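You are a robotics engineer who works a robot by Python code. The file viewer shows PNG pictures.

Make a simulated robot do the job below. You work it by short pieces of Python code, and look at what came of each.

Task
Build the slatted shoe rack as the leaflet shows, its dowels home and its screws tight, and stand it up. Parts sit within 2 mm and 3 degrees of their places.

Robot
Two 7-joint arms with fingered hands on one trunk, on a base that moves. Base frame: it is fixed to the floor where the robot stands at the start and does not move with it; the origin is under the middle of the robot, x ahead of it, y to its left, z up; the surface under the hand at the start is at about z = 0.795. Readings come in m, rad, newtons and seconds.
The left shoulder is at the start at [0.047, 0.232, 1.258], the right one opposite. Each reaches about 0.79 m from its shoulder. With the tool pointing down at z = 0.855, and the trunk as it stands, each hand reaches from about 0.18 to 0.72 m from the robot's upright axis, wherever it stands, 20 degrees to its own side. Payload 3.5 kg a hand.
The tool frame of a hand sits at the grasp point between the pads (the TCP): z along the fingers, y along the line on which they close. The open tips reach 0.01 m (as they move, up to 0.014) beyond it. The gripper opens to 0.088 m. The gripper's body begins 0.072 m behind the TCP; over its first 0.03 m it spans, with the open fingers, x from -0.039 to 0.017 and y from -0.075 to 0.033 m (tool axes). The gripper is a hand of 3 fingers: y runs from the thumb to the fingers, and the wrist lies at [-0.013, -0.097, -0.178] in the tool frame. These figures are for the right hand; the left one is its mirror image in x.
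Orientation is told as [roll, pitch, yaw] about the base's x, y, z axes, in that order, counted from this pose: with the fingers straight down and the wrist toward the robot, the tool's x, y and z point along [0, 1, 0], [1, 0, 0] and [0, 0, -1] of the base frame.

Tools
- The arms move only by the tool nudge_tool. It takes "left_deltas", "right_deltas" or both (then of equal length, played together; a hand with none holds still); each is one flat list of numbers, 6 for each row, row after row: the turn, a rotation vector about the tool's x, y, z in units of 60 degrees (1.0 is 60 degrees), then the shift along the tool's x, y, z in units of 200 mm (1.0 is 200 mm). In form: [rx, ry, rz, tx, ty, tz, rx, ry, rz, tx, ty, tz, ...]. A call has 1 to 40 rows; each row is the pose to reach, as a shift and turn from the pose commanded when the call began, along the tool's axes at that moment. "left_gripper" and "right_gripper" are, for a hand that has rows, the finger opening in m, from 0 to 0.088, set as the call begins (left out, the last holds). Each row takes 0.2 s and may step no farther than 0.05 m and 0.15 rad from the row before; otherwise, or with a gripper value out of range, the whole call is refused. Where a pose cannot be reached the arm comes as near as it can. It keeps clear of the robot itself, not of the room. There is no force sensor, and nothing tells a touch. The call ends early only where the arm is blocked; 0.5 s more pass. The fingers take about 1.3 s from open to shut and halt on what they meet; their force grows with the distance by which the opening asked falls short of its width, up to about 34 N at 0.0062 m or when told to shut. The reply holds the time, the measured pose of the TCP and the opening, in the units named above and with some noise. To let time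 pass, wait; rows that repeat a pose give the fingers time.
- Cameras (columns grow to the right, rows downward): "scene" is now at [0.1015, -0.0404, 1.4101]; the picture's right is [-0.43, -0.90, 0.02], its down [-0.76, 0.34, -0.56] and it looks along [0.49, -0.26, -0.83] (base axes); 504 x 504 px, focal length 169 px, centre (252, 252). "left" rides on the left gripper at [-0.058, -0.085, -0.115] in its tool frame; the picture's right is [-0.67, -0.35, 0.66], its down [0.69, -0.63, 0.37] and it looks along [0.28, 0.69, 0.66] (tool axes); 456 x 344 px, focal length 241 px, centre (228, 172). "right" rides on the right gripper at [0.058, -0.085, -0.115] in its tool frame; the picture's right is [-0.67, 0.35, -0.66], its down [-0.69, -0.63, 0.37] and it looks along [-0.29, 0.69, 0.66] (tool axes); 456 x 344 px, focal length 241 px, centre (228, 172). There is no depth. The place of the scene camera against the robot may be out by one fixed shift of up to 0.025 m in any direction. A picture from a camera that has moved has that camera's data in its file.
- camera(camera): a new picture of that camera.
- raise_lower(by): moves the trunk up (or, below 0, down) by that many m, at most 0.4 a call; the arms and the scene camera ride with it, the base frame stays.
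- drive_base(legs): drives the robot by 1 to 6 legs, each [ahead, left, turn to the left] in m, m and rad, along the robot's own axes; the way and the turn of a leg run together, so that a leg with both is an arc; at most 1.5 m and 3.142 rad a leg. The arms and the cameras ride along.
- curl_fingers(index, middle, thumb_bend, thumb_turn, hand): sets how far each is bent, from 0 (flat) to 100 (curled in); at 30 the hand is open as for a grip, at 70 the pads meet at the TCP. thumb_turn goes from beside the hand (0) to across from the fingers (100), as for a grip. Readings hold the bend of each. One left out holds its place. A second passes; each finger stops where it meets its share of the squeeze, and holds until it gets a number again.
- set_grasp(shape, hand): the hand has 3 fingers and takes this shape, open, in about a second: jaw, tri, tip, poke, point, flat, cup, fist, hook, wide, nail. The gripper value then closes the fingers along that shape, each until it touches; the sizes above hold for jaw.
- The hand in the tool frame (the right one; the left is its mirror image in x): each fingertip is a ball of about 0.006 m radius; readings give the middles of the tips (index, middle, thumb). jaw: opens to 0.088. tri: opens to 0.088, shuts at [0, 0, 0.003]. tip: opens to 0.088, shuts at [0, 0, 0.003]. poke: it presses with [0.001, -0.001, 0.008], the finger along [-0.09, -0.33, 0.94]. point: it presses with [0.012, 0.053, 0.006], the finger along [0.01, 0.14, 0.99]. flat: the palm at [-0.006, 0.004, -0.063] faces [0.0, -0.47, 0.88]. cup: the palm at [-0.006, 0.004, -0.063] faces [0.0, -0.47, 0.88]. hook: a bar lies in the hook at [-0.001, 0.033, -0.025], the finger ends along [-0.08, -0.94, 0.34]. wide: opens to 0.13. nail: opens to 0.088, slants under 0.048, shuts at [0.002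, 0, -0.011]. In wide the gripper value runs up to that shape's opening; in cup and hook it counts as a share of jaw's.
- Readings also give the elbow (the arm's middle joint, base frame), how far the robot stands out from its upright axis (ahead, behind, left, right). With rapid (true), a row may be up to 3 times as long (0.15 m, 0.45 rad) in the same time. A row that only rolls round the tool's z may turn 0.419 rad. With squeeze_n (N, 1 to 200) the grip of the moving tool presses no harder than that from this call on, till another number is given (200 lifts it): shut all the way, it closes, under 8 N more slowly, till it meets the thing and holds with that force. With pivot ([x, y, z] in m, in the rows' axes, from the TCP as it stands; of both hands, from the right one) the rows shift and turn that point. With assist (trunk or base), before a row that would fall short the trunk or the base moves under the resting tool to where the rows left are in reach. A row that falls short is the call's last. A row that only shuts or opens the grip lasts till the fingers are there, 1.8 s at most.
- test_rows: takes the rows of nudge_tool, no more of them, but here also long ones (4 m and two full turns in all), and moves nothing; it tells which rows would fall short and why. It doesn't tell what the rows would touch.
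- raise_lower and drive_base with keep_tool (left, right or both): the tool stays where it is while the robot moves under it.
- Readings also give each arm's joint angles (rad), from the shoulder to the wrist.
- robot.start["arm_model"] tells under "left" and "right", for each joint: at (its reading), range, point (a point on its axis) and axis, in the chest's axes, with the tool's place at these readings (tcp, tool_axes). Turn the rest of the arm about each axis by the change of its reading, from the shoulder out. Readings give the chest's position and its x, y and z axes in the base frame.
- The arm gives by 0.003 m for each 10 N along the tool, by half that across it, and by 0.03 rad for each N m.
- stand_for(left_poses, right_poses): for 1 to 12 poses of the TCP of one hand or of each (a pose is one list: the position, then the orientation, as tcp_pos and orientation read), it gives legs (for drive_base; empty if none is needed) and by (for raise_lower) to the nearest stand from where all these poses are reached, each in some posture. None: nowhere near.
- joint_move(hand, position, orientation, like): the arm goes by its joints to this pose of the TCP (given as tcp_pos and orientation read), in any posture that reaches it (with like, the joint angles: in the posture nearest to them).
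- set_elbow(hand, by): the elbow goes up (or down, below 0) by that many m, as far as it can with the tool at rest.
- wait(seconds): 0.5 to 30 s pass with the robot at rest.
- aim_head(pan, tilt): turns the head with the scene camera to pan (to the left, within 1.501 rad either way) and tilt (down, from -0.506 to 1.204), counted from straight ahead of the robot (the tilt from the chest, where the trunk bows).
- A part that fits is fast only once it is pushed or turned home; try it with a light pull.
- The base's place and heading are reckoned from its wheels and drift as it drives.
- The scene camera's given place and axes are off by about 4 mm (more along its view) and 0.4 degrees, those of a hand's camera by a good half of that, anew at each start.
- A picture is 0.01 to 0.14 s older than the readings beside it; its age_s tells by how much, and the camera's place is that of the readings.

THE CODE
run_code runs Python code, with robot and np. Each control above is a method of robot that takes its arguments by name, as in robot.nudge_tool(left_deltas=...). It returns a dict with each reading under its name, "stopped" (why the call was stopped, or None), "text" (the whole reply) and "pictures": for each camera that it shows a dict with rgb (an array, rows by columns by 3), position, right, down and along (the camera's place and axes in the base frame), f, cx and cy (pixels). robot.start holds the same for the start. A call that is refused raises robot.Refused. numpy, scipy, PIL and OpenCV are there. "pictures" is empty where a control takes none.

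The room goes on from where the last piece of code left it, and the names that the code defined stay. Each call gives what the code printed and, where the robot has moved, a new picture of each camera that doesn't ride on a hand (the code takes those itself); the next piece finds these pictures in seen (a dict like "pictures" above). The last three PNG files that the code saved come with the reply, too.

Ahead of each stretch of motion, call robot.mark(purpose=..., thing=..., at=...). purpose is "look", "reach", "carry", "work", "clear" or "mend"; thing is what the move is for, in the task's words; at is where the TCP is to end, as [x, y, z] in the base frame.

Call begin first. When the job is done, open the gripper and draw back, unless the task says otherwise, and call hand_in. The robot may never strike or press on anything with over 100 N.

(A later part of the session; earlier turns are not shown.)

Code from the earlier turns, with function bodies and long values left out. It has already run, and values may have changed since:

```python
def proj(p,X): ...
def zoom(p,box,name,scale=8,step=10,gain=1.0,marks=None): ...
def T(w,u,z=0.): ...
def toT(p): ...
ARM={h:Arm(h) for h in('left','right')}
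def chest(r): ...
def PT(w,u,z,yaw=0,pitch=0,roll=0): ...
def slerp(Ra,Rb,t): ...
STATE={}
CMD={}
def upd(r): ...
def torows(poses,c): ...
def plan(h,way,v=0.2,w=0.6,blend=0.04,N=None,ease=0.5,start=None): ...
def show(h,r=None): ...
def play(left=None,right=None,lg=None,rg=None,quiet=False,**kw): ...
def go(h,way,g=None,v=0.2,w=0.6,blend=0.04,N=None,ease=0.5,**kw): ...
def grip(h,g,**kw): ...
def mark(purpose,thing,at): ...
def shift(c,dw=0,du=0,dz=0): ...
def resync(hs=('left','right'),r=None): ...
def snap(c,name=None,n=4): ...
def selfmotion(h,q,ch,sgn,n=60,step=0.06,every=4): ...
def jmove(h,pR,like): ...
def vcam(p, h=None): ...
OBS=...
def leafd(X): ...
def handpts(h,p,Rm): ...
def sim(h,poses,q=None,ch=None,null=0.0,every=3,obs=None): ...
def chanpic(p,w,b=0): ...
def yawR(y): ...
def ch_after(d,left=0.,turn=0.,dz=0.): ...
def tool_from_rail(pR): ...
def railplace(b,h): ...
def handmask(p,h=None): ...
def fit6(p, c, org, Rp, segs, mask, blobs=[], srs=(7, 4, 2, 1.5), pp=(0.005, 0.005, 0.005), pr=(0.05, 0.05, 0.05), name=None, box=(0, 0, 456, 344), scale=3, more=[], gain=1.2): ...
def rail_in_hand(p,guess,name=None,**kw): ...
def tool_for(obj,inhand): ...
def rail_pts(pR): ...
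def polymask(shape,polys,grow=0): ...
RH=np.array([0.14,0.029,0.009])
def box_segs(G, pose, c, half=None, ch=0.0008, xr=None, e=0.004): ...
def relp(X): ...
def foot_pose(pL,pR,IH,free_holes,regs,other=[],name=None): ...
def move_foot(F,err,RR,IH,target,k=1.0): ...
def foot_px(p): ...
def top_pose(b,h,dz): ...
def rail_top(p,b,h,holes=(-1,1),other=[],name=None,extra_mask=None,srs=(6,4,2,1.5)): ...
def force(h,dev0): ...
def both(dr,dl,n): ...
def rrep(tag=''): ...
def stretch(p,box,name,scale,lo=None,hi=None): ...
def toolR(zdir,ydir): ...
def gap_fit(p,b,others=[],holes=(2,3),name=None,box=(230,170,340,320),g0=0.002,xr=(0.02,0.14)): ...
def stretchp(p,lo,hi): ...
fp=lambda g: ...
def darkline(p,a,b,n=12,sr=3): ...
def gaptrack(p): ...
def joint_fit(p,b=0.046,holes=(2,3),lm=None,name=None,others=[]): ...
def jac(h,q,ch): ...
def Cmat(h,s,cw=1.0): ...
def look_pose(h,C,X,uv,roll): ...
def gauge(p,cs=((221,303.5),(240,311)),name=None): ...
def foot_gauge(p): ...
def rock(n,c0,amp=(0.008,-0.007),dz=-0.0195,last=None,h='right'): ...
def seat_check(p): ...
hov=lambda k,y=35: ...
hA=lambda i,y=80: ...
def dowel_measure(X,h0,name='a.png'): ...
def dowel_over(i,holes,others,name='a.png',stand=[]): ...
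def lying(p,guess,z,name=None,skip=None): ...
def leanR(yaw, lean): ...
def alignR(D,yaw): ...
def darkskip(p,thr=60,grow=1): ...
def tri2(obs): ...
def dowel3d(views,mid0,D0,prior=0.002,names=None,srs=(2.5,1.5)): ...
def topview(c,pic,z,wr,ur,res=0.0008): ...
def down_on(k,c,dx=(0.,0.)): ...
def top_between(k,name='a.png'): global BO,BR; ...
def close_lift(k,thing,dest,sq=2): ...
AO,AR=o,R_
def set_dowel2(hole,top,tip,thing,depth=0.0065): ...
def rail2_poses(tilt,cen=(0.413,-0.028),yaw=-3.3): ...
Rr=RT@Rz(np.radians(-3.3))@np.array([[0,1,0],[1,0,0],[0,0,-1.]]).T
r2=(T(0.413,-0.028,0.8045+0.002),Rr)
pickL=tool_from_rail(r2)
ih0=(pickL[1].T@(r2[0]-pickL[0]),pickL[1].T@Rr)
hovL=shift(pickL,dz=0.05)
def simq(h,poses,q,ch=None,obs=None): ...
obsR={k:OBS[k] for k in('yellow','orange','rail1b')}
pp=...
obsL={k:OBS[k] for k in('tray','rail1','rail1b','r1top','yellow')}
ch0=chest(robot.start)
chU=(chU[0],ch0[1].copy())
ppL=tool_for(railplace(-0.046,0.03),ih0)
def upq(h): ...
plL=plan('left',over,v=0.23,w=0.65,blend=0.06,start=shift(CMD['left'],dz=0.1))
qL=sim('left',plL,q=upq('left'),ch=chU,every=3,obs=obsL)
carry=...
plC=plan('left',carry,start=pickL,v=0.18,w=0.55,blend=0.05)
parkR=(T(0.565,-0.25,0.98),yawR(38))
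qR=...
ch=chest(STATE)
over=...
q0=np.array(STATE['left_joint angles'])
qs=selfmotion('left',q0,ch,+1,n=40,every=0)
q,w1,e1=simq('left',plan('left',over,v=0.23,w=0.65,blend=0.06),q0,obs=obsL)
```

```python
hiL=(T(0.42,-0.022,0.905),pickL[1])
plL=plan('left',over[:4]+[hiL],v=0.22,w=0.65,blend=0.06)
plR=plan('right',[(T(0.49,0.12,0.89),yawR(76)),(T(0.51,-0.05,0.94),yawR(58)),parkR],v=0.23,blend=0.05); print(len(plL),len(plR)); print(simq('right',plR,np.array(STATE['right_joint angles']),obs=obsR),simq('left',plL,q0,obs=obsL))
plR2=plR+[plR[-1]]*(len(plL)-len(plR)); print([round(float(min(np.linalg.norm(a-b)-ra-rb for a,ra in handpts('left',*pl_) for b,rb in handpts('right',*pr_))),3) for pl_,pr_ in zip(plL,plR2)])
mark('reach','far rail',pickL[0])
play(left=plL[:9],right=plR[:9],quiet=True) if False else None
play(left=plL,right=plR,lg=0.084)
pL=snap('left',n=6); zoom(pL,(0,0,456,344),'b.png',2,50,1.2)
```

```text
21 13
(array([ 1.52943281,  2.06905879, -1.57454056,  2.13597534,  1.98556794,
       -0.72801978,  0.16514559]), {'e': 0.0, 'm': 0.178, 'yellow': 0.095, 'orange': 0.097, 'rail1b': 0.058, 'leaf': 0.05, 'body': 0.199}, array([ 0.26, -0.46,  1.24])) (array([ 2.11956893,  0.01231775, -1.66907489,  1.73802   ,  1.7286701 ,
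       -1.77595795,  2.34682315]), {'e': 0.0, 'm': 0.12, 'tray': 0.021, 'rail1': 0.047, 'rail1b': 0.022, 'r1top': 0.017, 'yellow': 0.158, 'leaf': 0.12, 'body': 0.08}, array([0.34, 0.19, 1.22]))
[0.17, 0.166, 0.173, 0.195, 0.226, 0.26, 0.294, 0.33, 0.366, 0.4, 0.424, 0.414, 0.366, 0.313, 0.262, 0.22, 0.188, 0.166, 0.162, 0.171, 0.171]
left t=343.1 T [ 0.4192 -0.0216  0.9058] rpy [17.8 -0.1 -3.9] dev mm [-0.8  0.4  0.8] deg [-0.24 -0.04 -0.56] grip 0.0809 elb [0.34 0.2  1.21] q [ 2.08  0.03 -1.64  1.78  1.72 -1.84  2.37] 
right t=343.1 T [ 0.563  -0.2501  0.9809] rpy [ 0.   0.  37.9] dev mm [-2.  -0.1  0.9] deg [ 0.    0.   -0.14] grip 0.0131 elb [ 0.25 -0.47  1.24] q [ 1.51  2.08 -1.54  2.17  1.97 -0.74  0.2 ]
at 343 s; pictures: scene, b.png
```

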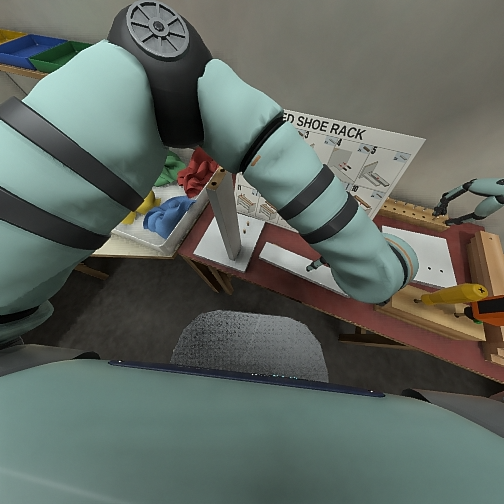

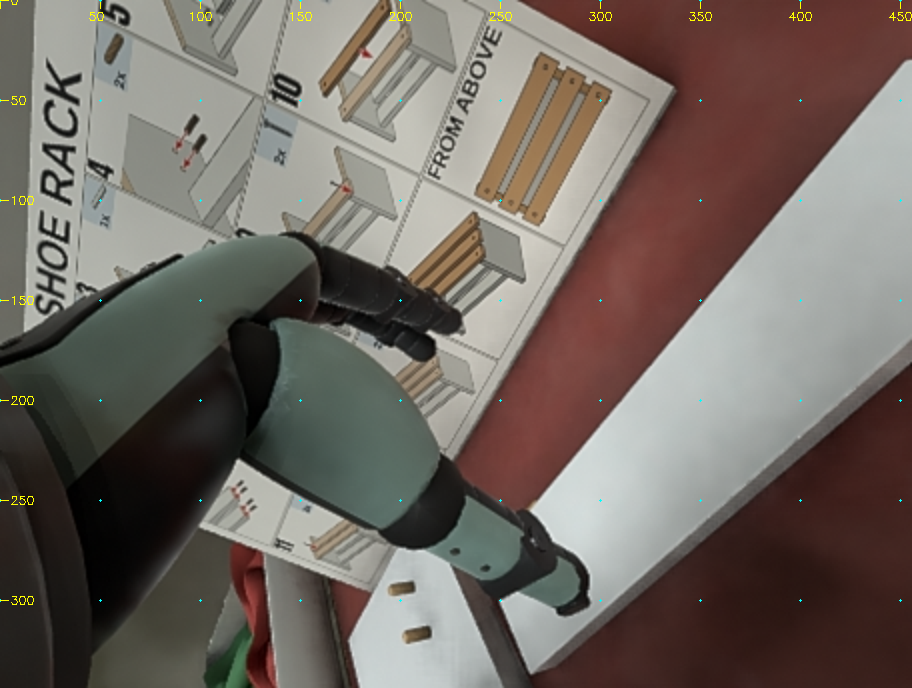

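```python
cL=vcam(pL); G=chanpic(pL,(0.33,0.33,0.34)); m=handmask(pL)|polymask(pL['rgb'].shape,[np.array([[215,225],[275,250],[300,290],[285,312],[235,295],[195,265]])],3)
r2=fit6(pL,cL,r2[0],r2[1],box_segs(G,r2,cL),m,pp=(0.005,0.005,0.0015),pr=(0.004,0.004,0.03),name='a.png',box=(200,0,456,344),scale=3); print(toT(r2[0]).round(4),np.degrees(np.arctan2(*toT(r2[1][:,1])[1::-1])))
pickL=tool_from_rail(r2); pickL=(pickL[0]+CMD['left'][0]-cL['tool'][0],pickL[1]); print(toT(pickL[0]))
ch=chest(STATE); q0=np.array(STATE['left_joint angles']); qs=selfmotion('left',q0,ch,+1,n=26,every=0)
for i in range(0,len(qs),4):
    q,w1,e1=simq('left',plan('left',[shift(pickL,dz=0.04),pickL]),qs[i],obs=obsL); print(toT(ARM['left'].fk(qs[i],ch)[2][3]).round(3),w1,e1,q.round(2))
```

```text
fit6 d mm [9.4 0.6 2.1] deg [-0.31 -2.26  1.64] sd [2.  0.3 0.8] [0.51 0.43 0.17] edges [(21, -0.5), (21, 0.0), (30, -0.1), (30, -0.1), (18, -0.6)] blobs []
[ 0.4142 -0.0187  0.8044] -4.934387677212686
[ 0.41484474 -0.01991183  0.80644364]
[0.345 0.192 1.219] {'e': 0.0, 'm': 0.321, 'tray': 0.268, 'rail1': -0.02, 'rail1b': -0.001, 'r1top': -0.013, 'yellow': 0.158, 'leaf': 0.076, 'body': 0.079} [0.35 0.19 1.14] [ 1.9  -0.08 -1.84  1.69  1.45 -1.69  2.42]
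[0.331 0.174 1.25 ] {'e': 0.0, 'm': 0.277, 'tray': 0.296, 'rail1': 0.016, 'rail1b': 0.031, 'r1top': 0.022, 'yellow': 0.158, 'leaf': 0.076, 'body': 0.079} [0.34 0.16 1.17] [ 2.04 -0.12 -1.92  1.68  1.48 -1.52  2.44]
[0.314 0.153 1.276] {'e': 0.0, 'm': 0.221, 'tray': 0.318, 'rail1': 0.052, 'rail1b': 0.068, 'r1top': 0.054, 'yellow': 0.158, 'leaf': 0.076, 'body': 0.079} [0.33 0.14 1.2 ] [ 2.18 -0.18 -2.    1.68  1.51 -1.35  2.45]
[0.292 0.13  1.297] {'e': 0.0, 'm': 0.154, 'tray': 0.334, 'rail1': 0.084, 'rail1b': 0.102, 'r1top': 0.084, 'yellow': 0.158, 'leaf': 0.076, 'body': 0.079} [0.31 0.11 1.22] [ 2.32 -0.25 -2.07  1.67  1.55 -1.18  2.46]
[0.268 0.105 1.313] {'e': 0.0, 'm': 0.077, 'tray': 0.343, 'rail1': 0.113, 'rail1b': 0.132, 'r1top': 0.112, 'yellow': 0.158, 'leaf': 0.076, 'body': 0.079} [0.29 0.08 1.24] [ 2.46 -0.32 -2.14  1.67  1.58 -0.99  2.46]
[0.242 0.08  1.322] {'e': 0.0, 'm': 0.02, 'tray': 0.346, 'rail1': 0.13, 'rail1b': 0.15, 'r1top': 0.129, 'yellow': 0.158, 'leaf': 0.076, 'body': 0.079} [0.27 0.06 1.24] [ 2.56 -0.38 -2.17  1.66  1.61 -0.87  2.45]
[0.215 0.057 1.324] {'e': 0.0, 'm': 0.02, 'tray': 0.346, 'rail1': 0.13, 'rail1b': 0.15, 'r1top': 0.129, 'yellow': 0.158, 'leaf': 0.076, 'body': 0.079} [0.27 0.06 1.24] [ 2.56 -0.38 -2.17  1.66  1.61 -0.87  2.45]
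at 343 s; pictures: a.png
```

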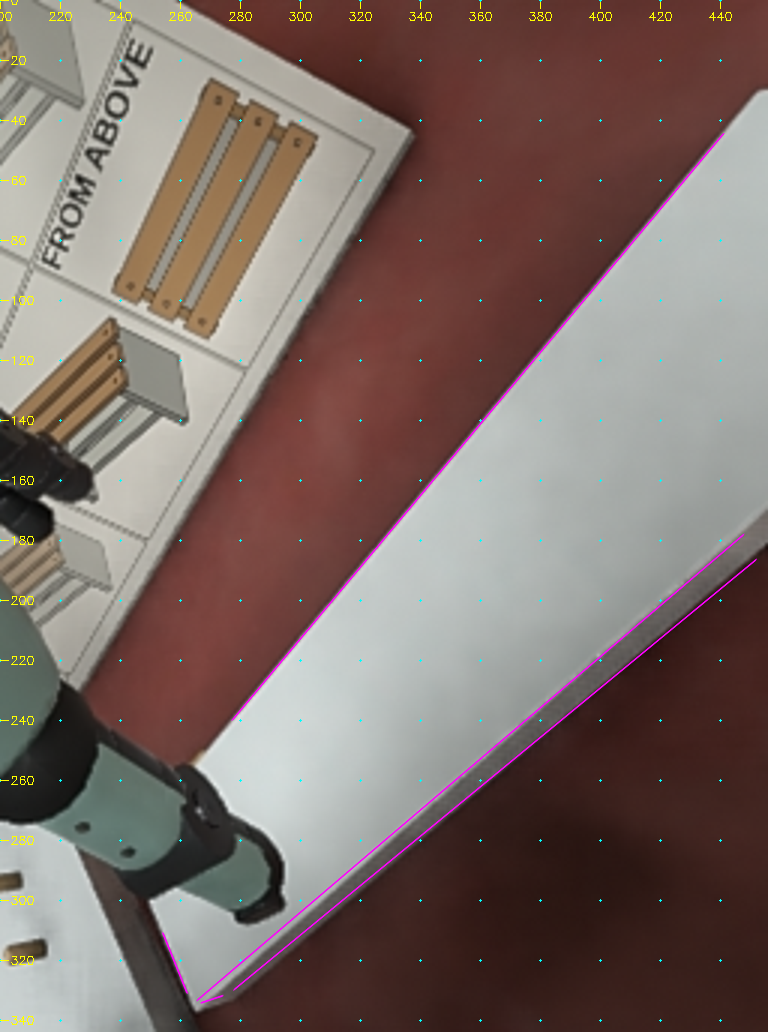

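```python
r2=(T(0.413,-0.028,0.8055),Rr); a_,b_,t_=0.14,0.029,0.009
segs=[(np.array([-0.136,b_-0.0005,-t_]),np.array([0.136,b_-0.0005,-t_]),G,0),(np.array([-0.136,-b_+0.0004,-t_+0.0004]),np.array([0.136,-b_+0.0004,-t_+0.0004]),G,1),(np.array([a_-0.0005,-0.025,-t_]),np.array([a_-0.0005,0.025,-t_]),G,0)]
for sg_ in(1,-1):
    segs[1]=segs[1][:3]+(sg_,)
    r2b=fit6(pL,cL,r2[0],r2[1],segs,m,srs=(8,5,2,1.5),pp=(0.005,0.005,0.003),pr=(0.0005,0.0005,0.03),name='a.png' if sg_==1 else 'b.png',box=(200,0,456,344),scale=3); print(toT(r2b[0]).round(4),np.degrees(np.arctan2(*toT(r2b[1][:,1])[1::-1])),proj(cL,r2b[0]+r2b[1]@[-0.14,0.029,-0.009]))
    if sg_==1: r2a=r2b
```

```text
fit6 d mm [ 0.2 -0.9 -1.2] deg [-0.  -0.   0.2] sd [0.6 0.2 0.5] [0.03 0.03 0.07] edges [(30, 0.0), (29, -0.0), (30, -0.0)] blobs []
[ 0.4121 -0.0278  0.8067] -3.4966324818573358 [457.58428224  23.17270884]
 fit6 d mm [5.2 1.7 2.9] deg [ 0.   -0.    0.27] sd [0.8 0.3 0.6] [0.03 0.03 0.09] edges [(30, -0.0), (12, 0.1), (30, -0.0)] blobs []
[ 0.415  -0.023   0.8026] -3.5725102052321094 [448.74630648  33.94446479]
at 343 s; pictures: a.png, b.png
```

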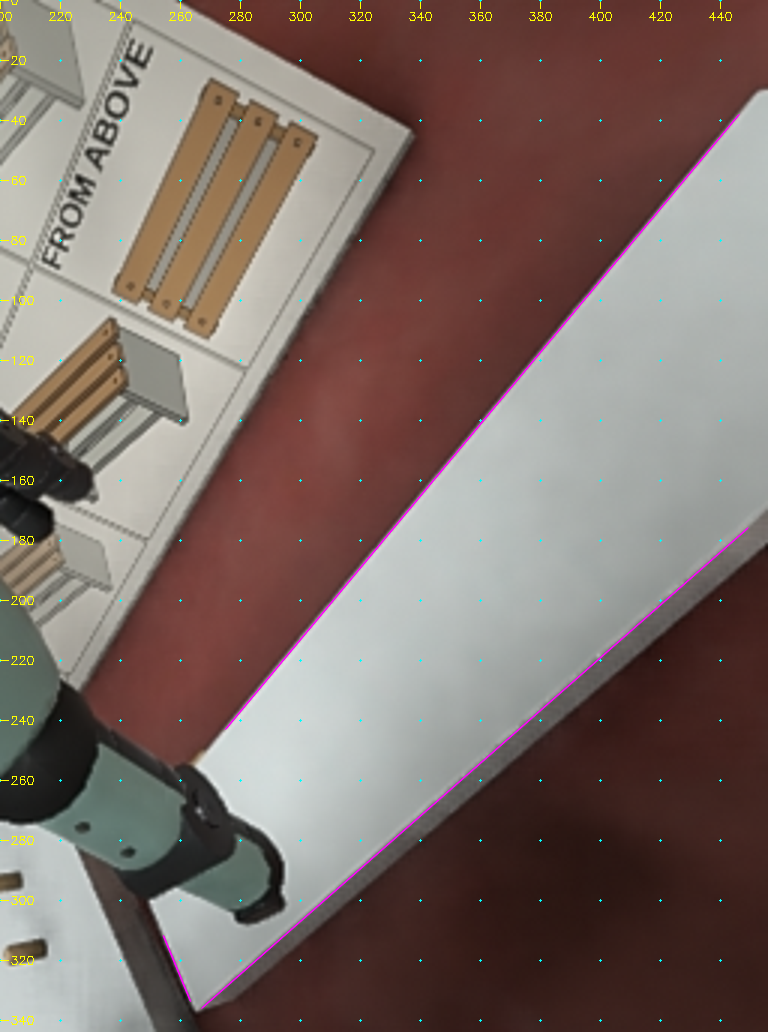

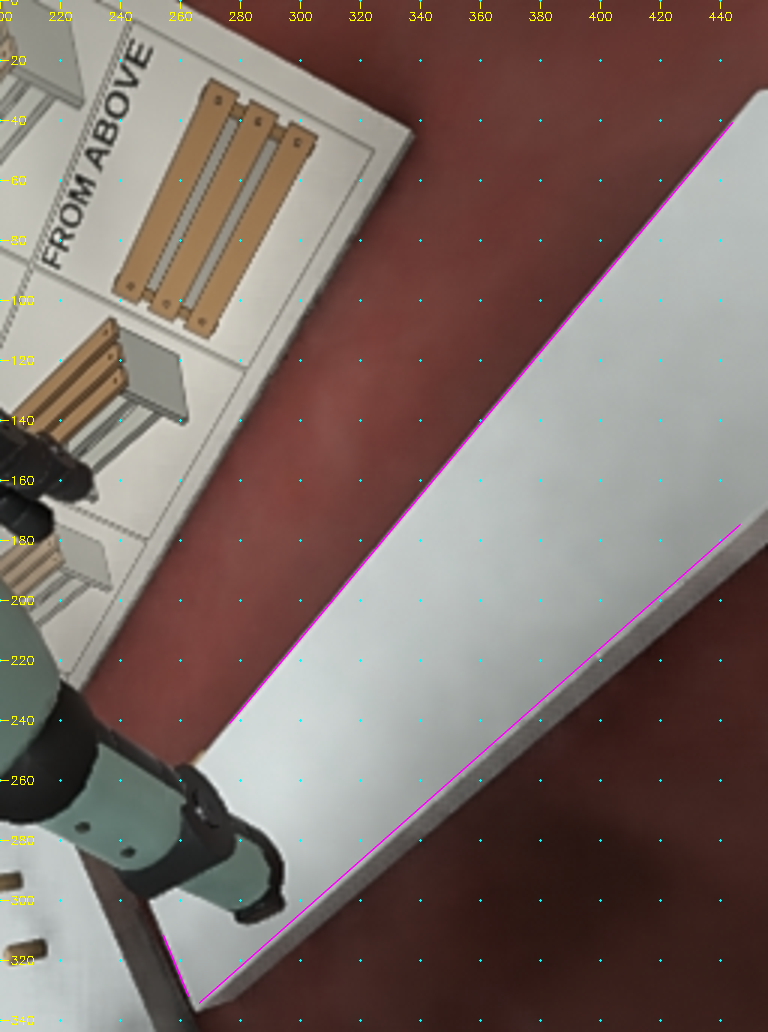

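```python
r2=(T(0.4128,-0.0265,0.8060),r2a[1]); pickL=tool_from_rail(r2); pickL=(pickL[0]+CMD['left'][0]-cL['tool'][0],pickL[1])
r=upd(robot.set_elbow(hand='left',by=0.06)); show('left'); print(r['stopped'])
q,w1,e1=simq('left',plan('left',[shift(pickL,dz=0.04),pickL]),np.array(STATE['left_joint angles']),obs=obsL); print(w1,e1)
if w1['r1top']>0.035 and w1['rail1']>0.035 and w1['e']<0.002:
    go('left',[shift(pickL,dz=0.04),pickL],v=0.12,blend=0.02)
    grip('left',0.0,squeeze_n=25); print(STATE['left_fingertips'])
    pL=snap('left',n=4); zoom(pL,(0,0,456,344),'b.png',2,50,1.2)
```

```text
left t=343.5 T [ 0.4193 -0.0215  0.9057] rpy [17.8 -0.1 -3.9] dev mm [-0.7  0.5  0.7] deg [-0.24 -0.04 -0.56] grip 0.0809 elb [0.34 0.2  1.21] q [ 2.08  0.03 -1.64  1.78  1.72 -1.84  2.37] 
None
{'e': 0.0, 'm': 0.276, 'tray': 0.27, 'rail1': -0.023, 'rail1b': -0.002, 'r1top': -0.017, 'yellow': 0.154, 'leaf': 0.077, 'body': 0.079} [0.35 0.17 1.14]
at 344 s; pictures: scene
```

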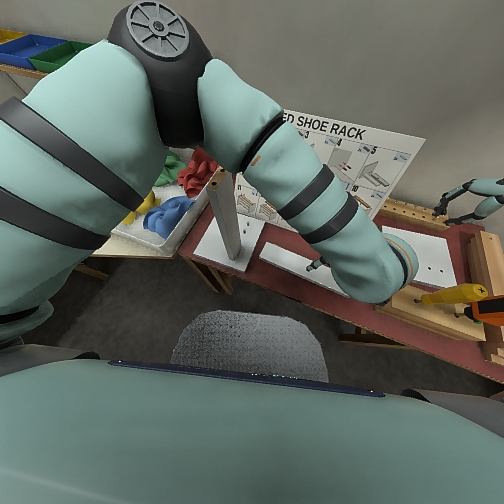

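```python
print(r['text'][:600])
rt=robot.test_rows(left_deltas=torows(plan('left',[shift(pickL,dz=0.04),pickL]),CMD['left'])); print(rt['text'])
print({k:v for k,v in rt.items() if k not in('text','pictures')})
```

```text
clock: 343.5
left_tcp_pos: [0.3947, -0.1432, 0.9057]
left_orientation: [0.31, -0.001, -0.364]
left_grip_width: 0.0809
left_shape: tri
left_bend: [32.0, 32.0, 34.0, 97.0]
left_fingertips: [[-0.0083, 0.047, 0.0031], [0.0076, 0.048, 0.0044], [-0.0006, -0.0491, 0.002]]
left_joint angles: [2.08, 0.031, -1.639, 1.775, 1.717, -1.836, 2.374]
left_elbow: [0.3885, 0.0909, 1.2096]
left hand out of reach, approached as far as the arm can: row 1
right_tcp_pos: [0.4654, -0.4038, 0.9808]
right_orientation: [0.0, 0.0, 0.365]
right_grip_width: 0.0131
right_shape: tri
right_bend: [63.0, 65.0, 64.0, 100.0]
right
every row is in reach
left fingertips at the last pose, as now bent (base frame): [[0.428, -0.171, 0.804], [0.434, -0.158, 0.807], [0.341, -0.13, 0.807]]
{'stopped': None, 'every row is in reach': '', 'left fingertips at the last pose, as now bent (base frame)': [[0.428, -0.171, 0.804], [0.434, -0.158, 0.807], [0.341, -0.13, 0.807]]}
at 344 s; pictures: scene
```

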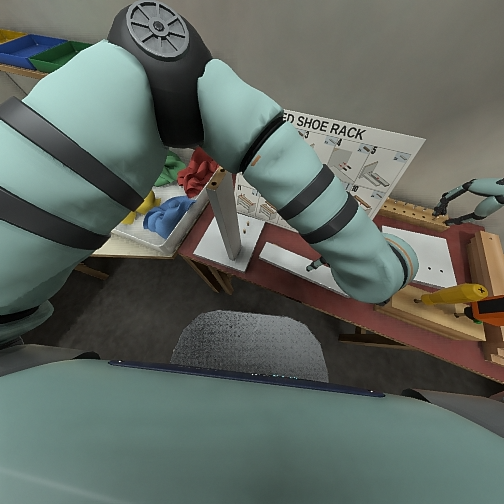

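```python
q0=np.array(STATE['left_joint angles']); ch=chest(STATE)
def under(h,q,cha,chb,pose):
    for f in np.linspace(0,1,10)[1:]: q,e=ARM[h].ik(pose[0],pose[1],(cha[0]+(chb[0]-cha[0])*f,slerp(cha[1],chb[1],f)),q,null=0)
    return q
for name,chb in[('back5',(ch[0]+[-0.05,0,0],ch[1])),('back8',(ch[0]+[-0.08,0,0],ch[1])),('back8 right5',(ch[0]+[-0.08,-0.05,0],ch[1])),('right8',(ch[0]+[0,-0.08,0],ch[1])),('right12',(ch[0]+[0,-0.12,0],ch[1])),('up10',chU),('up10 right6',(chU[0]+[0,-0.06,0],chU[1]))]:
    q=under('left',q0,ch,chb,CMD['left']); q,w1,e1=simq('left',plan('left',[shift(pickL,dz=0.04),pickL]),q,ch=chb,obs=obsL); q2,w2,e2=simq('left',plC,q,ch=chb,obs=obsL)
    print(name,{k:w1[k] for k in('e','m','rail1','r1top','body')},e1,q.round(2),'| carry',{k:w2[k] for k in('e','m','rail1','rail1b','r1top','tray')},e2)
```

```text
back5 {'e': 0.0, 'm': 0.343, 'rail1': -0.008, 'r1top': -0.009, 'body': 0.126} [0.3  0.18 1.13] [ 1.82 -0.06 -1.79  1.52  1.43 -1.69  2.23] | carry {'e': 0.0, 'm': 0.349, 'rail1': -0.005, 'rail1b': 0.026, 'r1top': -0.005, 'tray': 0.088} [0.12 0.5  1.02]
back8 {'e': 0.0, 'm': 0.369, 'rail1': 0.014, 'r1top': 0.011, 'body': 0.154} [0.28 0.19 1.12] [ 1.78 -0.03 -1.77  1.44  1.38 -1.64  2.11] | carry {'e': 0.0, 'm': 0.375, 'rail1': 0.015, 'rail1b': 0.026, 'r1top': 0.013, 'tray': 0.088} [0.11 0.48 1.01]
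back8 right5 {'e': 0.0, 'm': 0.52, 'rail1': -0.0, 'r1top': -0.002, 'body': 0.147} [0.3  0.18 1.13] [ 1.77  0.12 -1.8   1.66  1.34 -1.67  2.2 ] | carry {'e': 0.0, 'm': 0.494, 'rail1': 0.002, 'rail1b': 0.026, 'r1top': 0.002, 'tray': 0.092} [0.1  0.45 1.03]
right8 {'e': 0.0, 'm': 0.435, 'rail1': -0.007, 'r1top': -0.001, 'body': 0.067} [0.38 0.16 1.15] [ 1.87  0.08 -1.89  1.94  1.44 -1.8   2.57] | carry {'e': 0.0, 'm': 0.303, 'rail1': -0.001, 'rail1b': 0.003, 'r1top': 0.005, 'tray': 0.096} [0.11 0.48 1.07]
right12 {'e': 0.0, 'm': 0.305, 'rail1': 0.0, 'r1top': 0.006, 'body': 0.067} [0.39 0.15 1.15] [ 1.85  0.18 -1.94  2.08  1.38 -1.83  2.62] | carry {'e': 0.0, 'm': 0.02, 'rail1': 0.006, 'rail1b': 0.007, 'r1top': 0.012, 'tray': 0.096} [0.1  0.44 1.08]
up10 {'e': 0.0, 'm': 0.119, 'rail1': 0.026, 'r1top': 0.028, 'body': 0.07} [0.3  0.16 1.16] [ 1.53 -0.28 -2.01  1.25  1.27 -1.52  2.23] | carry {'e': 0.0, 'm': 0.127, 'rail1': 0.029, 'rail1b': 0.026, 'r1top': 0.024, 'tray': 0.096} [0.12 0.49 1.08]
up10 right6 {'e': 0.0, 'm': 0.289, 'rail1': 0.022, 'r1top': 0.027, 'body': 0.059} [0.33 0.15 1.17] [ 1.54 -0.11 -2.05  1.52  1.2  -1.57  2.37] | carry {'e': 0.0, 'm': 0.296, 'rail1': 0.027, 'rail1b': 0.026, 'r1top': 0.024, 'tray': 0.096} [0.1  0.46 1.09]
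at 344 s; pictures: none, as the robot has not moved
```

```python
tgt=shift(pickL,dz=0.072); qs=selfmotion('left',q0,ch,+1,n=11,every=0); ql,e=ARM['left'].ik(tgt[0],tgt[1],ch,qs[-1],null=0); print(ql.round(2),toT(ARM['left'].fk(ql,ch)[2][3]).round(3))
try:
    r=jmove('left',tgt,ql); print(STATE['text'][:520])
except robot.Refused as ex: print('refused',ex)
```

```text
[ 2.4  -0.11 -1.9   1.73  1.74 -1.34  2.34] [0.307 0.128 1.266]
refused it found no way there; nothing moved
at 344 s; pictures: scene
```

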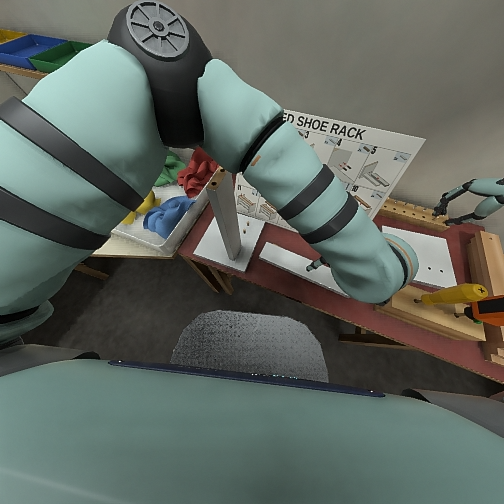

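```python
for d_ in(-0.11,-0.13):
    chb=ch_after(d_); q=under('left',q0,ch,chb,CMD['left']); q,w1,e1=simq('left',plan('left',[shift(pickL,dz=0.04),pickL]),q,ch=chb,obs=obsL); q2,w2,e2=simq('left',plC,q,ch=chb,obs=obsL)
    print(d_,w1,e1,q.round(2),'| carry',w2,e2)
    qr=under('right',np.array(STATE['right_joint angles']),ch,chb,CMD['right']); print('  right',qr.round(2),toT(ARM['right'].fk(qr,chb)[2][3]).round(2))
    OB=PT(0.49,0.075,0.87,85); qr,w3,e3=simq('right',plan('right',[(T(0.51,-0.05,0.94),yawR(60)),OB]),qr,ch=chb,obs=obsR); print('  obs',w3,e3)
    tp=top_pose(-0.046,0.005,0); qr,w3,e3=simq('right',plan('right',[(T(0.48,0.10,1.10),yawR(90)),shift(tp,dz=0.03),tp],start=OB),qr,ch=chb,obs=obsR); print('  top',w3,e3,qr.round(2))
```

```text
-0.11 {'e': 0.0, 'm': 0.383, 'tray': 0.259, 'rail1': 0.04, 'rail1b': 0.08, 'r1top': 0.035, 'yellow': 0.154, 'leaf': 0.077, 'body': 0.183} [0.25 0.18 1.11] [ 1.75 -0.02 -1.75  1.35  1.34 -1.58  1.99] | carry {'e': 0.0, 'm': 0.39, 'tray': 0.088, 'rail1': 0.041, 'rail1b': 0.026, 'r1top': 0.024, 'yellow': 0.153, 'leaf': 0.082, 'body': 0.185} [0.1  0.46 1.01]
  right [ 1.54  1.72 -1.51  1.75  2.04 -0.81  0.17] [ 0.25 -0.46  1.22]
  obs {'e': 0.0, 'm': 0.625, 'yellow': 0.075, 'orange': 0.072, 'rail1b': 0.092, 'leaf': 0.05, 'body': 0.304} [ 0.39 -0.28  1.12]
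  top {'e': 0.0, 'm': 0.389, 'yellow': 0.079, 'orange': 0.075, 'rail1b': 0.049, 'leaf': 0.059, 'body': 0.302} [ 0.37 -0.18  1.24] [ 1.95  0.67 -1.34  1.2   2.43 -1.29 -0.03]
-0.13 {'e': 0.0, 'm': 0.387, 'tray': 0.263, 'rail1': 0.059, 'rail1b': 0.098, 'r1top': 0.054, 'yellow': 0.154, 'leaf': 0.077, 'body': 0.203} [0.23 0.18 1.11] [ 1.73 -0.01 -1.74  1.28  1.32 -1.54  1.91] | carry {'e': 0.0, 'm': 0.393, 'tray': 0.089, 'rail1': 0.056, 'rail1b': 0.026, 'r1top': 0.024, 'yellow': 0.153, 'leaf': 0.082, 'body': 0.204} [0.09 0.44 1.01]
  right [ 1.54  1.65 -1.51  1.67  2.06 -0.83  0.15] [ 0.25 -0.46  1.21]
  obs {'e': 0.0, 'm': 0.716, 'yellow': 0.074, 'orange': 0.075, 'rail1b': 0.092, 'leaf': 0.05, 'body': 0.322} [ 0.37 -0.27  1.12]
  top {'e': 0.0, 'm': 0.36, 'yellow': 0.078, 'orange': 0.078, 'rail1b': 0.049, 'leaf': 0.059, 'body': 0.322} [ 0.35 -0.17  1.23] [ 1.94  0.62 -1.33  1.07  2.47 -1.34 -0.09]
at 344 s; pictures: none, as the robot has not moved
```

```python
mark('reach','far rail',pickL[0])
r=upd(robot.drive_base(legs=[[-0.12,0,0]],keep_tool='both')); print(r['stopped'],r['robot x, y, heading']); show('left'); show('right')
pL=snap('left',n=6); cL=vcam(pL); G=chanpic(pL,(0.33,0.33,0.34)); segs=[s_[:2]+(G,s_[3]) for s_ in segs]; segs[1]=segs[1][:3]+(1,)
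r2b=fit6(pL,cL,r2[0],r2[1],segs,m,srs=(8,5,2,1.5),pp=(0.005,0.005,0.003),pr=(0.0005,0.0005,0.03),name='a.png',box=(200,0,456,344),scale=3); print(toT(r2b[0]).round(4),np.degrees(np.arctan2(*toT(r2b[1][:,1])[1::-1])))
```

```text
None [-0.0699, -0.0013, 0.0]
left t=346.9 T [ 0.4195 -0.0231  0.9056] rpy [17.8 -0.2 -3.9] dev mm [-0.5 -1.1  0.6] deg [-0.25 -0.16 -0.61] grip 0.0809 elb [0.24 0.21 1.17] q [ 1.92  0.12 -1.62  1.47  1.53 -1.67  1.93] 
right t=346.9 T [ 0.5633 -0.2503  0.9807] rpy [ 0.  -0.1 37.9] dev mm [-1.7 -0.3  0.7] deg [ 0.04 -0.05 -0.09] grip 0.0131 elb [ 0.25 -0.46  1.21] q [ 1.57  1.7  -1.54  1.73  2.05 -0.82  0.17] 
 fit6 d mm [-2.8 -0.8 -0.3] deg [-0.   -0.    0.07] sd [0.6 0.2 0.5] [0.03 0.03 0.07] edges [(30, 0.0), (29, -0.0), (30, 0.0)] blobs []
[ 0.4118 -0.0292  0.8063] -3.5684038188759164
at 347 s; pictures: scene, a.png
```

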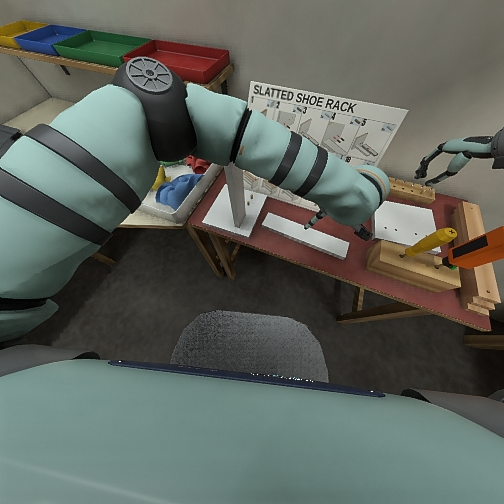

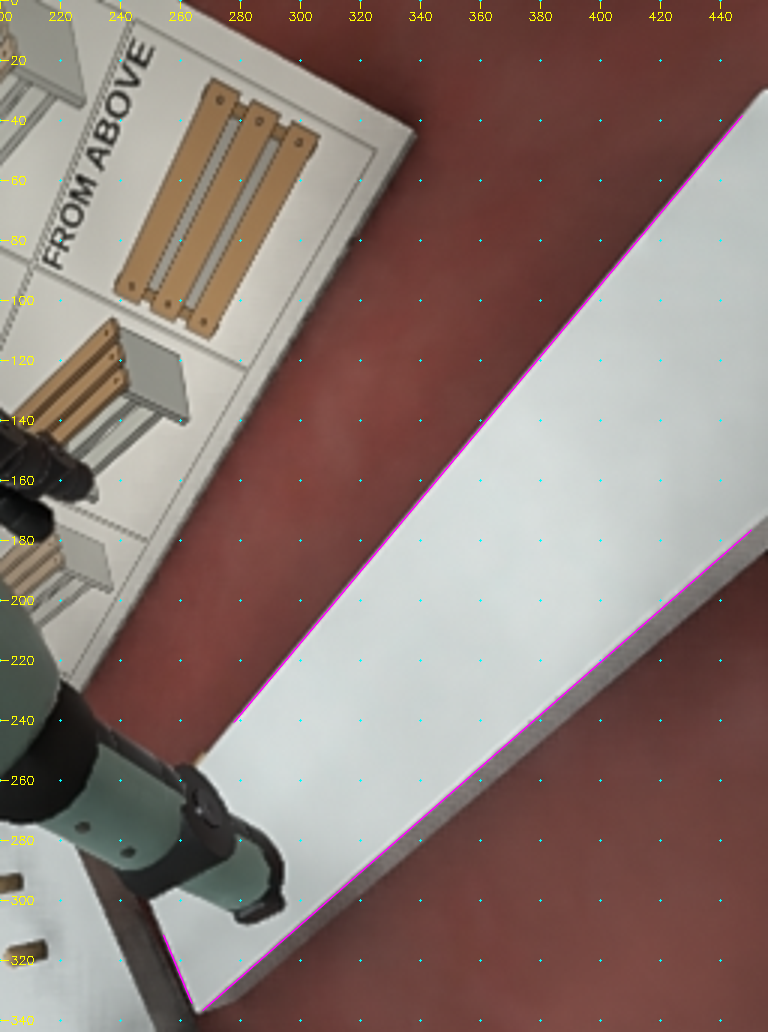

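```python
resync(); r2=(T(0.4124,-0.028,0.8058),r2b[1]); pickL=tool_from_rail(r2)
q,w1,e1=simq('left',plan('left',[shift(pickL,dz=0.04),pickL]),np.array(STATE['left_joint angles']),obs=obsL); print(w1,e1)
go('left',[shift(pickL,dz=0.04),pickL],v=0.12,blend=0.02)
grip('left',0.0,squeeze_n=25); print(STATE['left_fingertips'])
pL=snap('left',n=4); cL=vcam(pL); g0=(cL['tool'][1].T@(r2[0]-cL['tool'][0]),cL['tool'][1].T@r2[1]); IH=rail_in_hand(pL,g0,name='b.png'); print(IH[0].round(4),IH[1].round(3))
```

```text
{'e': 0.0, 'm': 0.375, 'tray': 0.263, 'rail1': 0.05, 'rail1b': 0.09, 'r1top': 0.045, 'yellow': 0.154, 'leaf': 0.079, 'body': 0.192} [0.24 0.18 1.11]
left t=349.4 T [ 0.412  -0.0288  0.8097] rpy [17.9  0.1 -3.9] dev mm [-0.3  0.1  1. ] deg [-0.12  0.07 -0.29] grip 0.0809 elb [0.24 0.19 1.11] q [ 1.75 -0.01 -1.74  1.35  1.34 -1.57  1.97] 
left t=351.1 T [ 0.4119 -0.0287  0.8095] rpy [17.9  0.1 -3.9] dev mm [-0.4  0.2  0.8] deg [-0.12  0.07 -0.29] grip 0.0531 elb [0.24 0.19 1.11] q [ 1.75 -0.01 -1.74  1.35  1.34 -1.57  1.97] 
[[-0.007, 0.0341, 0.0038], [0.008, 0.0332, 0.0034], [0.0001, -0.032, 0.0023]]
 fit6 d mm [ 1.2 -0.2  1.1] deg [-0.22  0.   -0.02] sd [0.9 0.2 0.2] [0.15 0.09 0.07] edges [(30, -0.0), (30, -0.0), (30, -0.1), (30, 0.1), (30, 0.0), (30, -0.1), (30, 0.0)] blobs []
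[0.0004 0.0003 0.0052] [[ 0.952  0.006 -0.307]
 [-0.005  1.     0.004]
 [ 0.307 -0.003  0.952]]
at 351 s; pictures: scene, b.png
```

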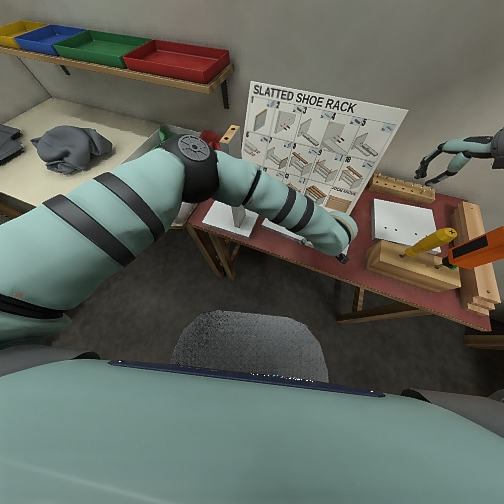

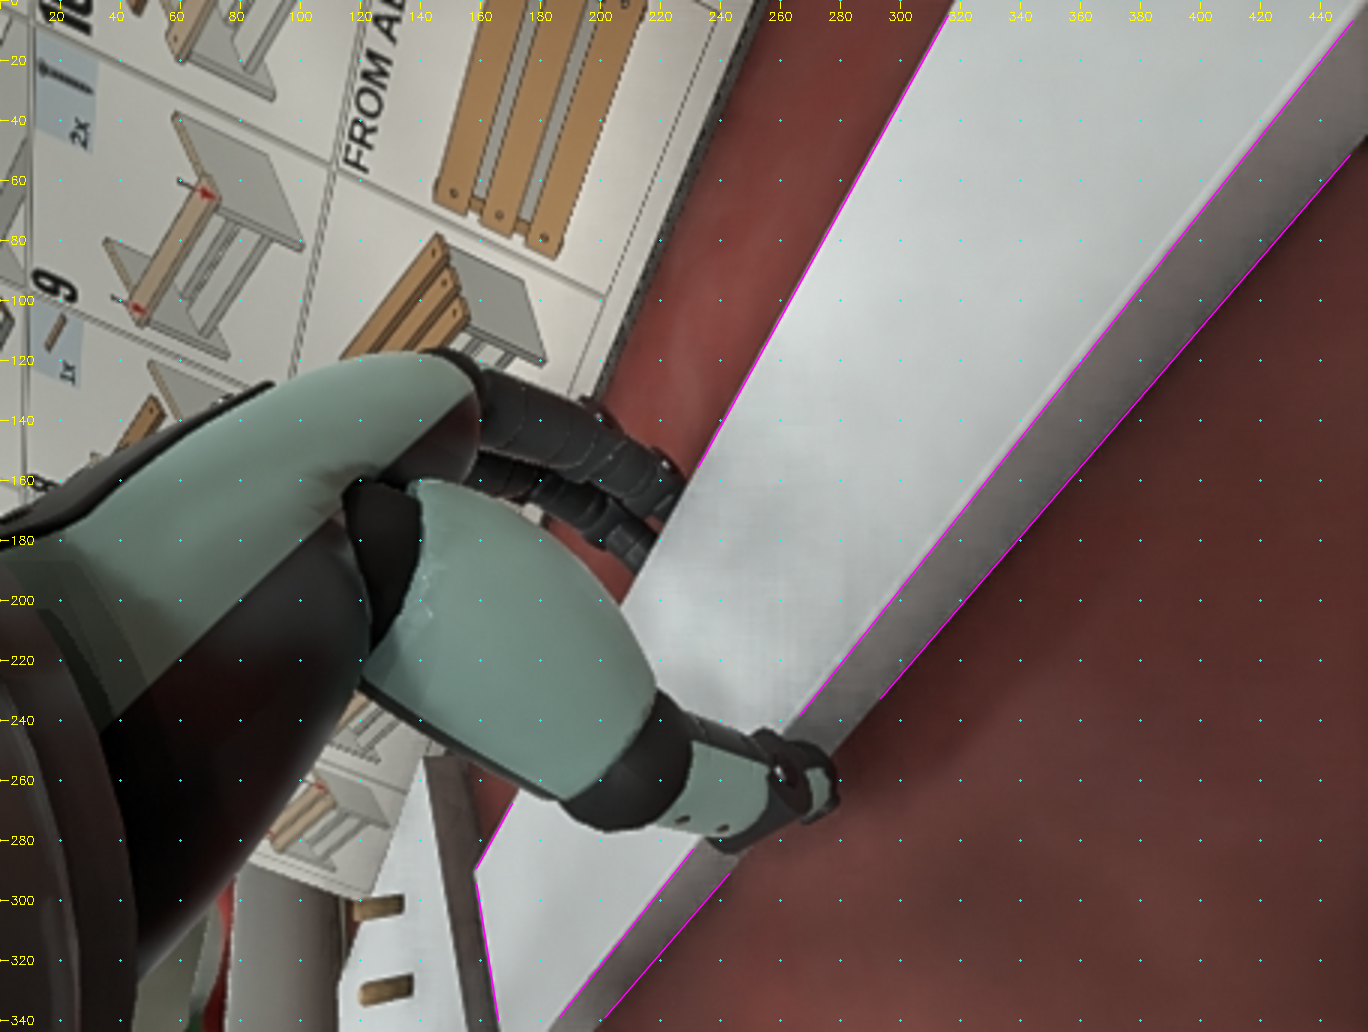

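```python
dL=np.array([-0.001,0.001,0.002]); AOL=AO+T(*dL)
ppL=tool_for((railplace(-0.046,0.031)[0]+T(*dL),railplace(-0.046,0.031)[1]),IH)
carry=[shift(pickL,dz=0.05),(T(0.445,-0.015,0.97),leanR(-2,-12)),(T(0.49,0.09,1.065),leanR(0,0)),(T(0.495,0.24,1.06),leanR(1,25)),(T(0.48,0.215,1.01),leanR(2,62)),ppL]
plC=plan('left',carry,v=0.18,w=0.55,blend=0.05)
OB=PT(0.495,0.075,0.87,88); plR=[CMD['right']]*12+plan('right',[(T(0.515,-0.06,0.93),yawR(62)),OB],v=0.22); plC+= [plC[-1]]*(len(plR)-len(plC)); print(len(plC),len(plR))
def boxdist(X,pose,half): d=np.abs((np.atleast_2d(X)-pose[0])@pose[1])-half; return np.linalg.norm(np.maximum(d,0),axis=1).min()
gridR=np.array([[a,b,d] for a in np.linspace(-1,1,15) for b in(-1,1) for d in(-1,1)])*RH
for i,(pl_,pr_) in enumerate(zip(plC,plR)):
    rp=(pl_[0]+pl_[1]@IH[0],pl_[1]@IH[1]); X=rp[0]+gridR@rp[1].T
    if i%2==0: print(i,toT(pl_[0]).round(3),'rail1 %.3f'%boxdist(X,railplace(0.046,0),RH),'leaf %.3f'%min(leafd(x) for x in X),'low %.3f'%X[:,2].min(),'right %.3f'%min(boxdist(a,rp,RH)-r_ for a,r_ in handpts('right',*pr_)),'hand-r1 %.3f'%min(boxdist(a,railplace(0.046,0),RH)-r_ for a,r_ in handpts('left',*pl_)))
print(simq('left',plC,np.array(STATE['left_joint angles']),obs=obsL),simq('right',plR,np.array(STATE['right_joint angles']),obs=obsR))
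```

```text
23 23
0 [ 0.412 -0.029  0.816] rail1 0.063 leaf 0.079 low 0.801 right 0.207 hand-r1 0.192
2 [ 0.417 -0.027  0.869] rail1 0.061 leaf 0.094 low 0.854 right 0.169 hand-r1 0.189
4 [ 0.435 -0.018  0.937] rail1 0.054 leaf 0.109 low 0.913 right 0.128 hand-r1 0.173
6 [0.457 0.013 0.995] rail1 0.033 leaf 0.116 low 0.959 right 0.127 hand-r1 0.138
8 [0.478 0.063 1.04 ] rail1 0.042 leaf 0.115 low 0.990 right 0.158 hand-r1 0.093
10 [0.491 0.128 1.063] rail1 0.053 leaf 0.106 low 0.992 right 0.225 hand-r1 0.046
12 [0.494 0.198 1.061] rail1 0.057 leaf 0.099 low 0.967 right 0.301 hand-r1 0.032
14 [0.492 0.23  1.052] rail1 0.056 leaf 0.090 low 0.936 right 0.294 hand-r1 0.052
16 [0.488 0.228 1.036] rail1 0.052 leaf 0.068 low 0.905 right 0.245 hand-r1 0.054
18 [0.482 0.219 1.019] rail1 0.047 leaf 0.057 low 0.879 right 0.187 hand-r1 0.048
20 [0.475 0.205 0.998] rail1 0.038 leaf 0.051 low 0.856 right 0.099 hand-r1 0.035
22 [0.47  0.195 0.987] rail1 0.033 leaf 0.050 low 0.846 right 0.055 hand-r1 0.026
(array([ 0.96552251,  0.83001146, -0.71681065,  1.53504273,  2.18508525,
       -0.66574044,  0.62321256]), {'e': 0.0, 'm': 0.386, 'tray': 0.09, 'rail1': 0.05, 'rail1b': 0.028, 'r1top': 0.025, 'yellow': 0.154, 'leaf': 0.082, 'body': 0.195}, array([0.09, 0.46, 1.01])) (array([ 1.48698949,  0.84913091, -1.44033181,  1.44134416,  2.07958793,
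       -0.83947807, -0.28790062]), {'e': 0.0, 'm': 0.695, 'yellow': 0.074, 'orange': 0.075, 'rail1b': 0.095, 'leaf': 0.049, 'body': 0.322}, array([ 0.38, -0.27,  1.12]))
at 351 s; pictures: none, as the robot has not moved
```

```python
mark('carry','far rail',ppL[0])
play(left=plC,right=plR); print(STATE['left_fingertips'])
pL=snap('left',n=6); pR=snap('right',n=6); zoom(pL,(0,0,456,344),'b.png',2,50,1.2); zoom(pR,(0,0,456,344),'c.png',3,50,1.2)
```

```text
left t=357.0 T [0.4689 0.1946 0.9887] rpy [-72.1  -0.3   1.9] dev mm [-0.7 -0.5  1.2] deg [-0.02 -0.   -0.13] grip 0.0465 elb [0.09 0.46 1.01] q [ 0.96  0.84 -0.72  1.56  2.17 -0.66  0.64] 
right t=357.0 T [0.4955 0.0741 0.8695] rpy [ 0.1  0.2 87.8] dev mm [ 0.5 -0.9 -0.5] deg [-0.17  0.12 -0.18] grip 0.0131 elb [ 0.37 -0.27  1.12] q [ 1.48  0.86 -1.42  1.46  2.06 -0.85 -0.26] 
[[-0.0074, 0.0328, 0.0042], [0.0069, 0.0335, 0.0035], [0.0002, -0.0303, 0.0027]]
at 357 s; pictures: scene, b.png, c.png
```

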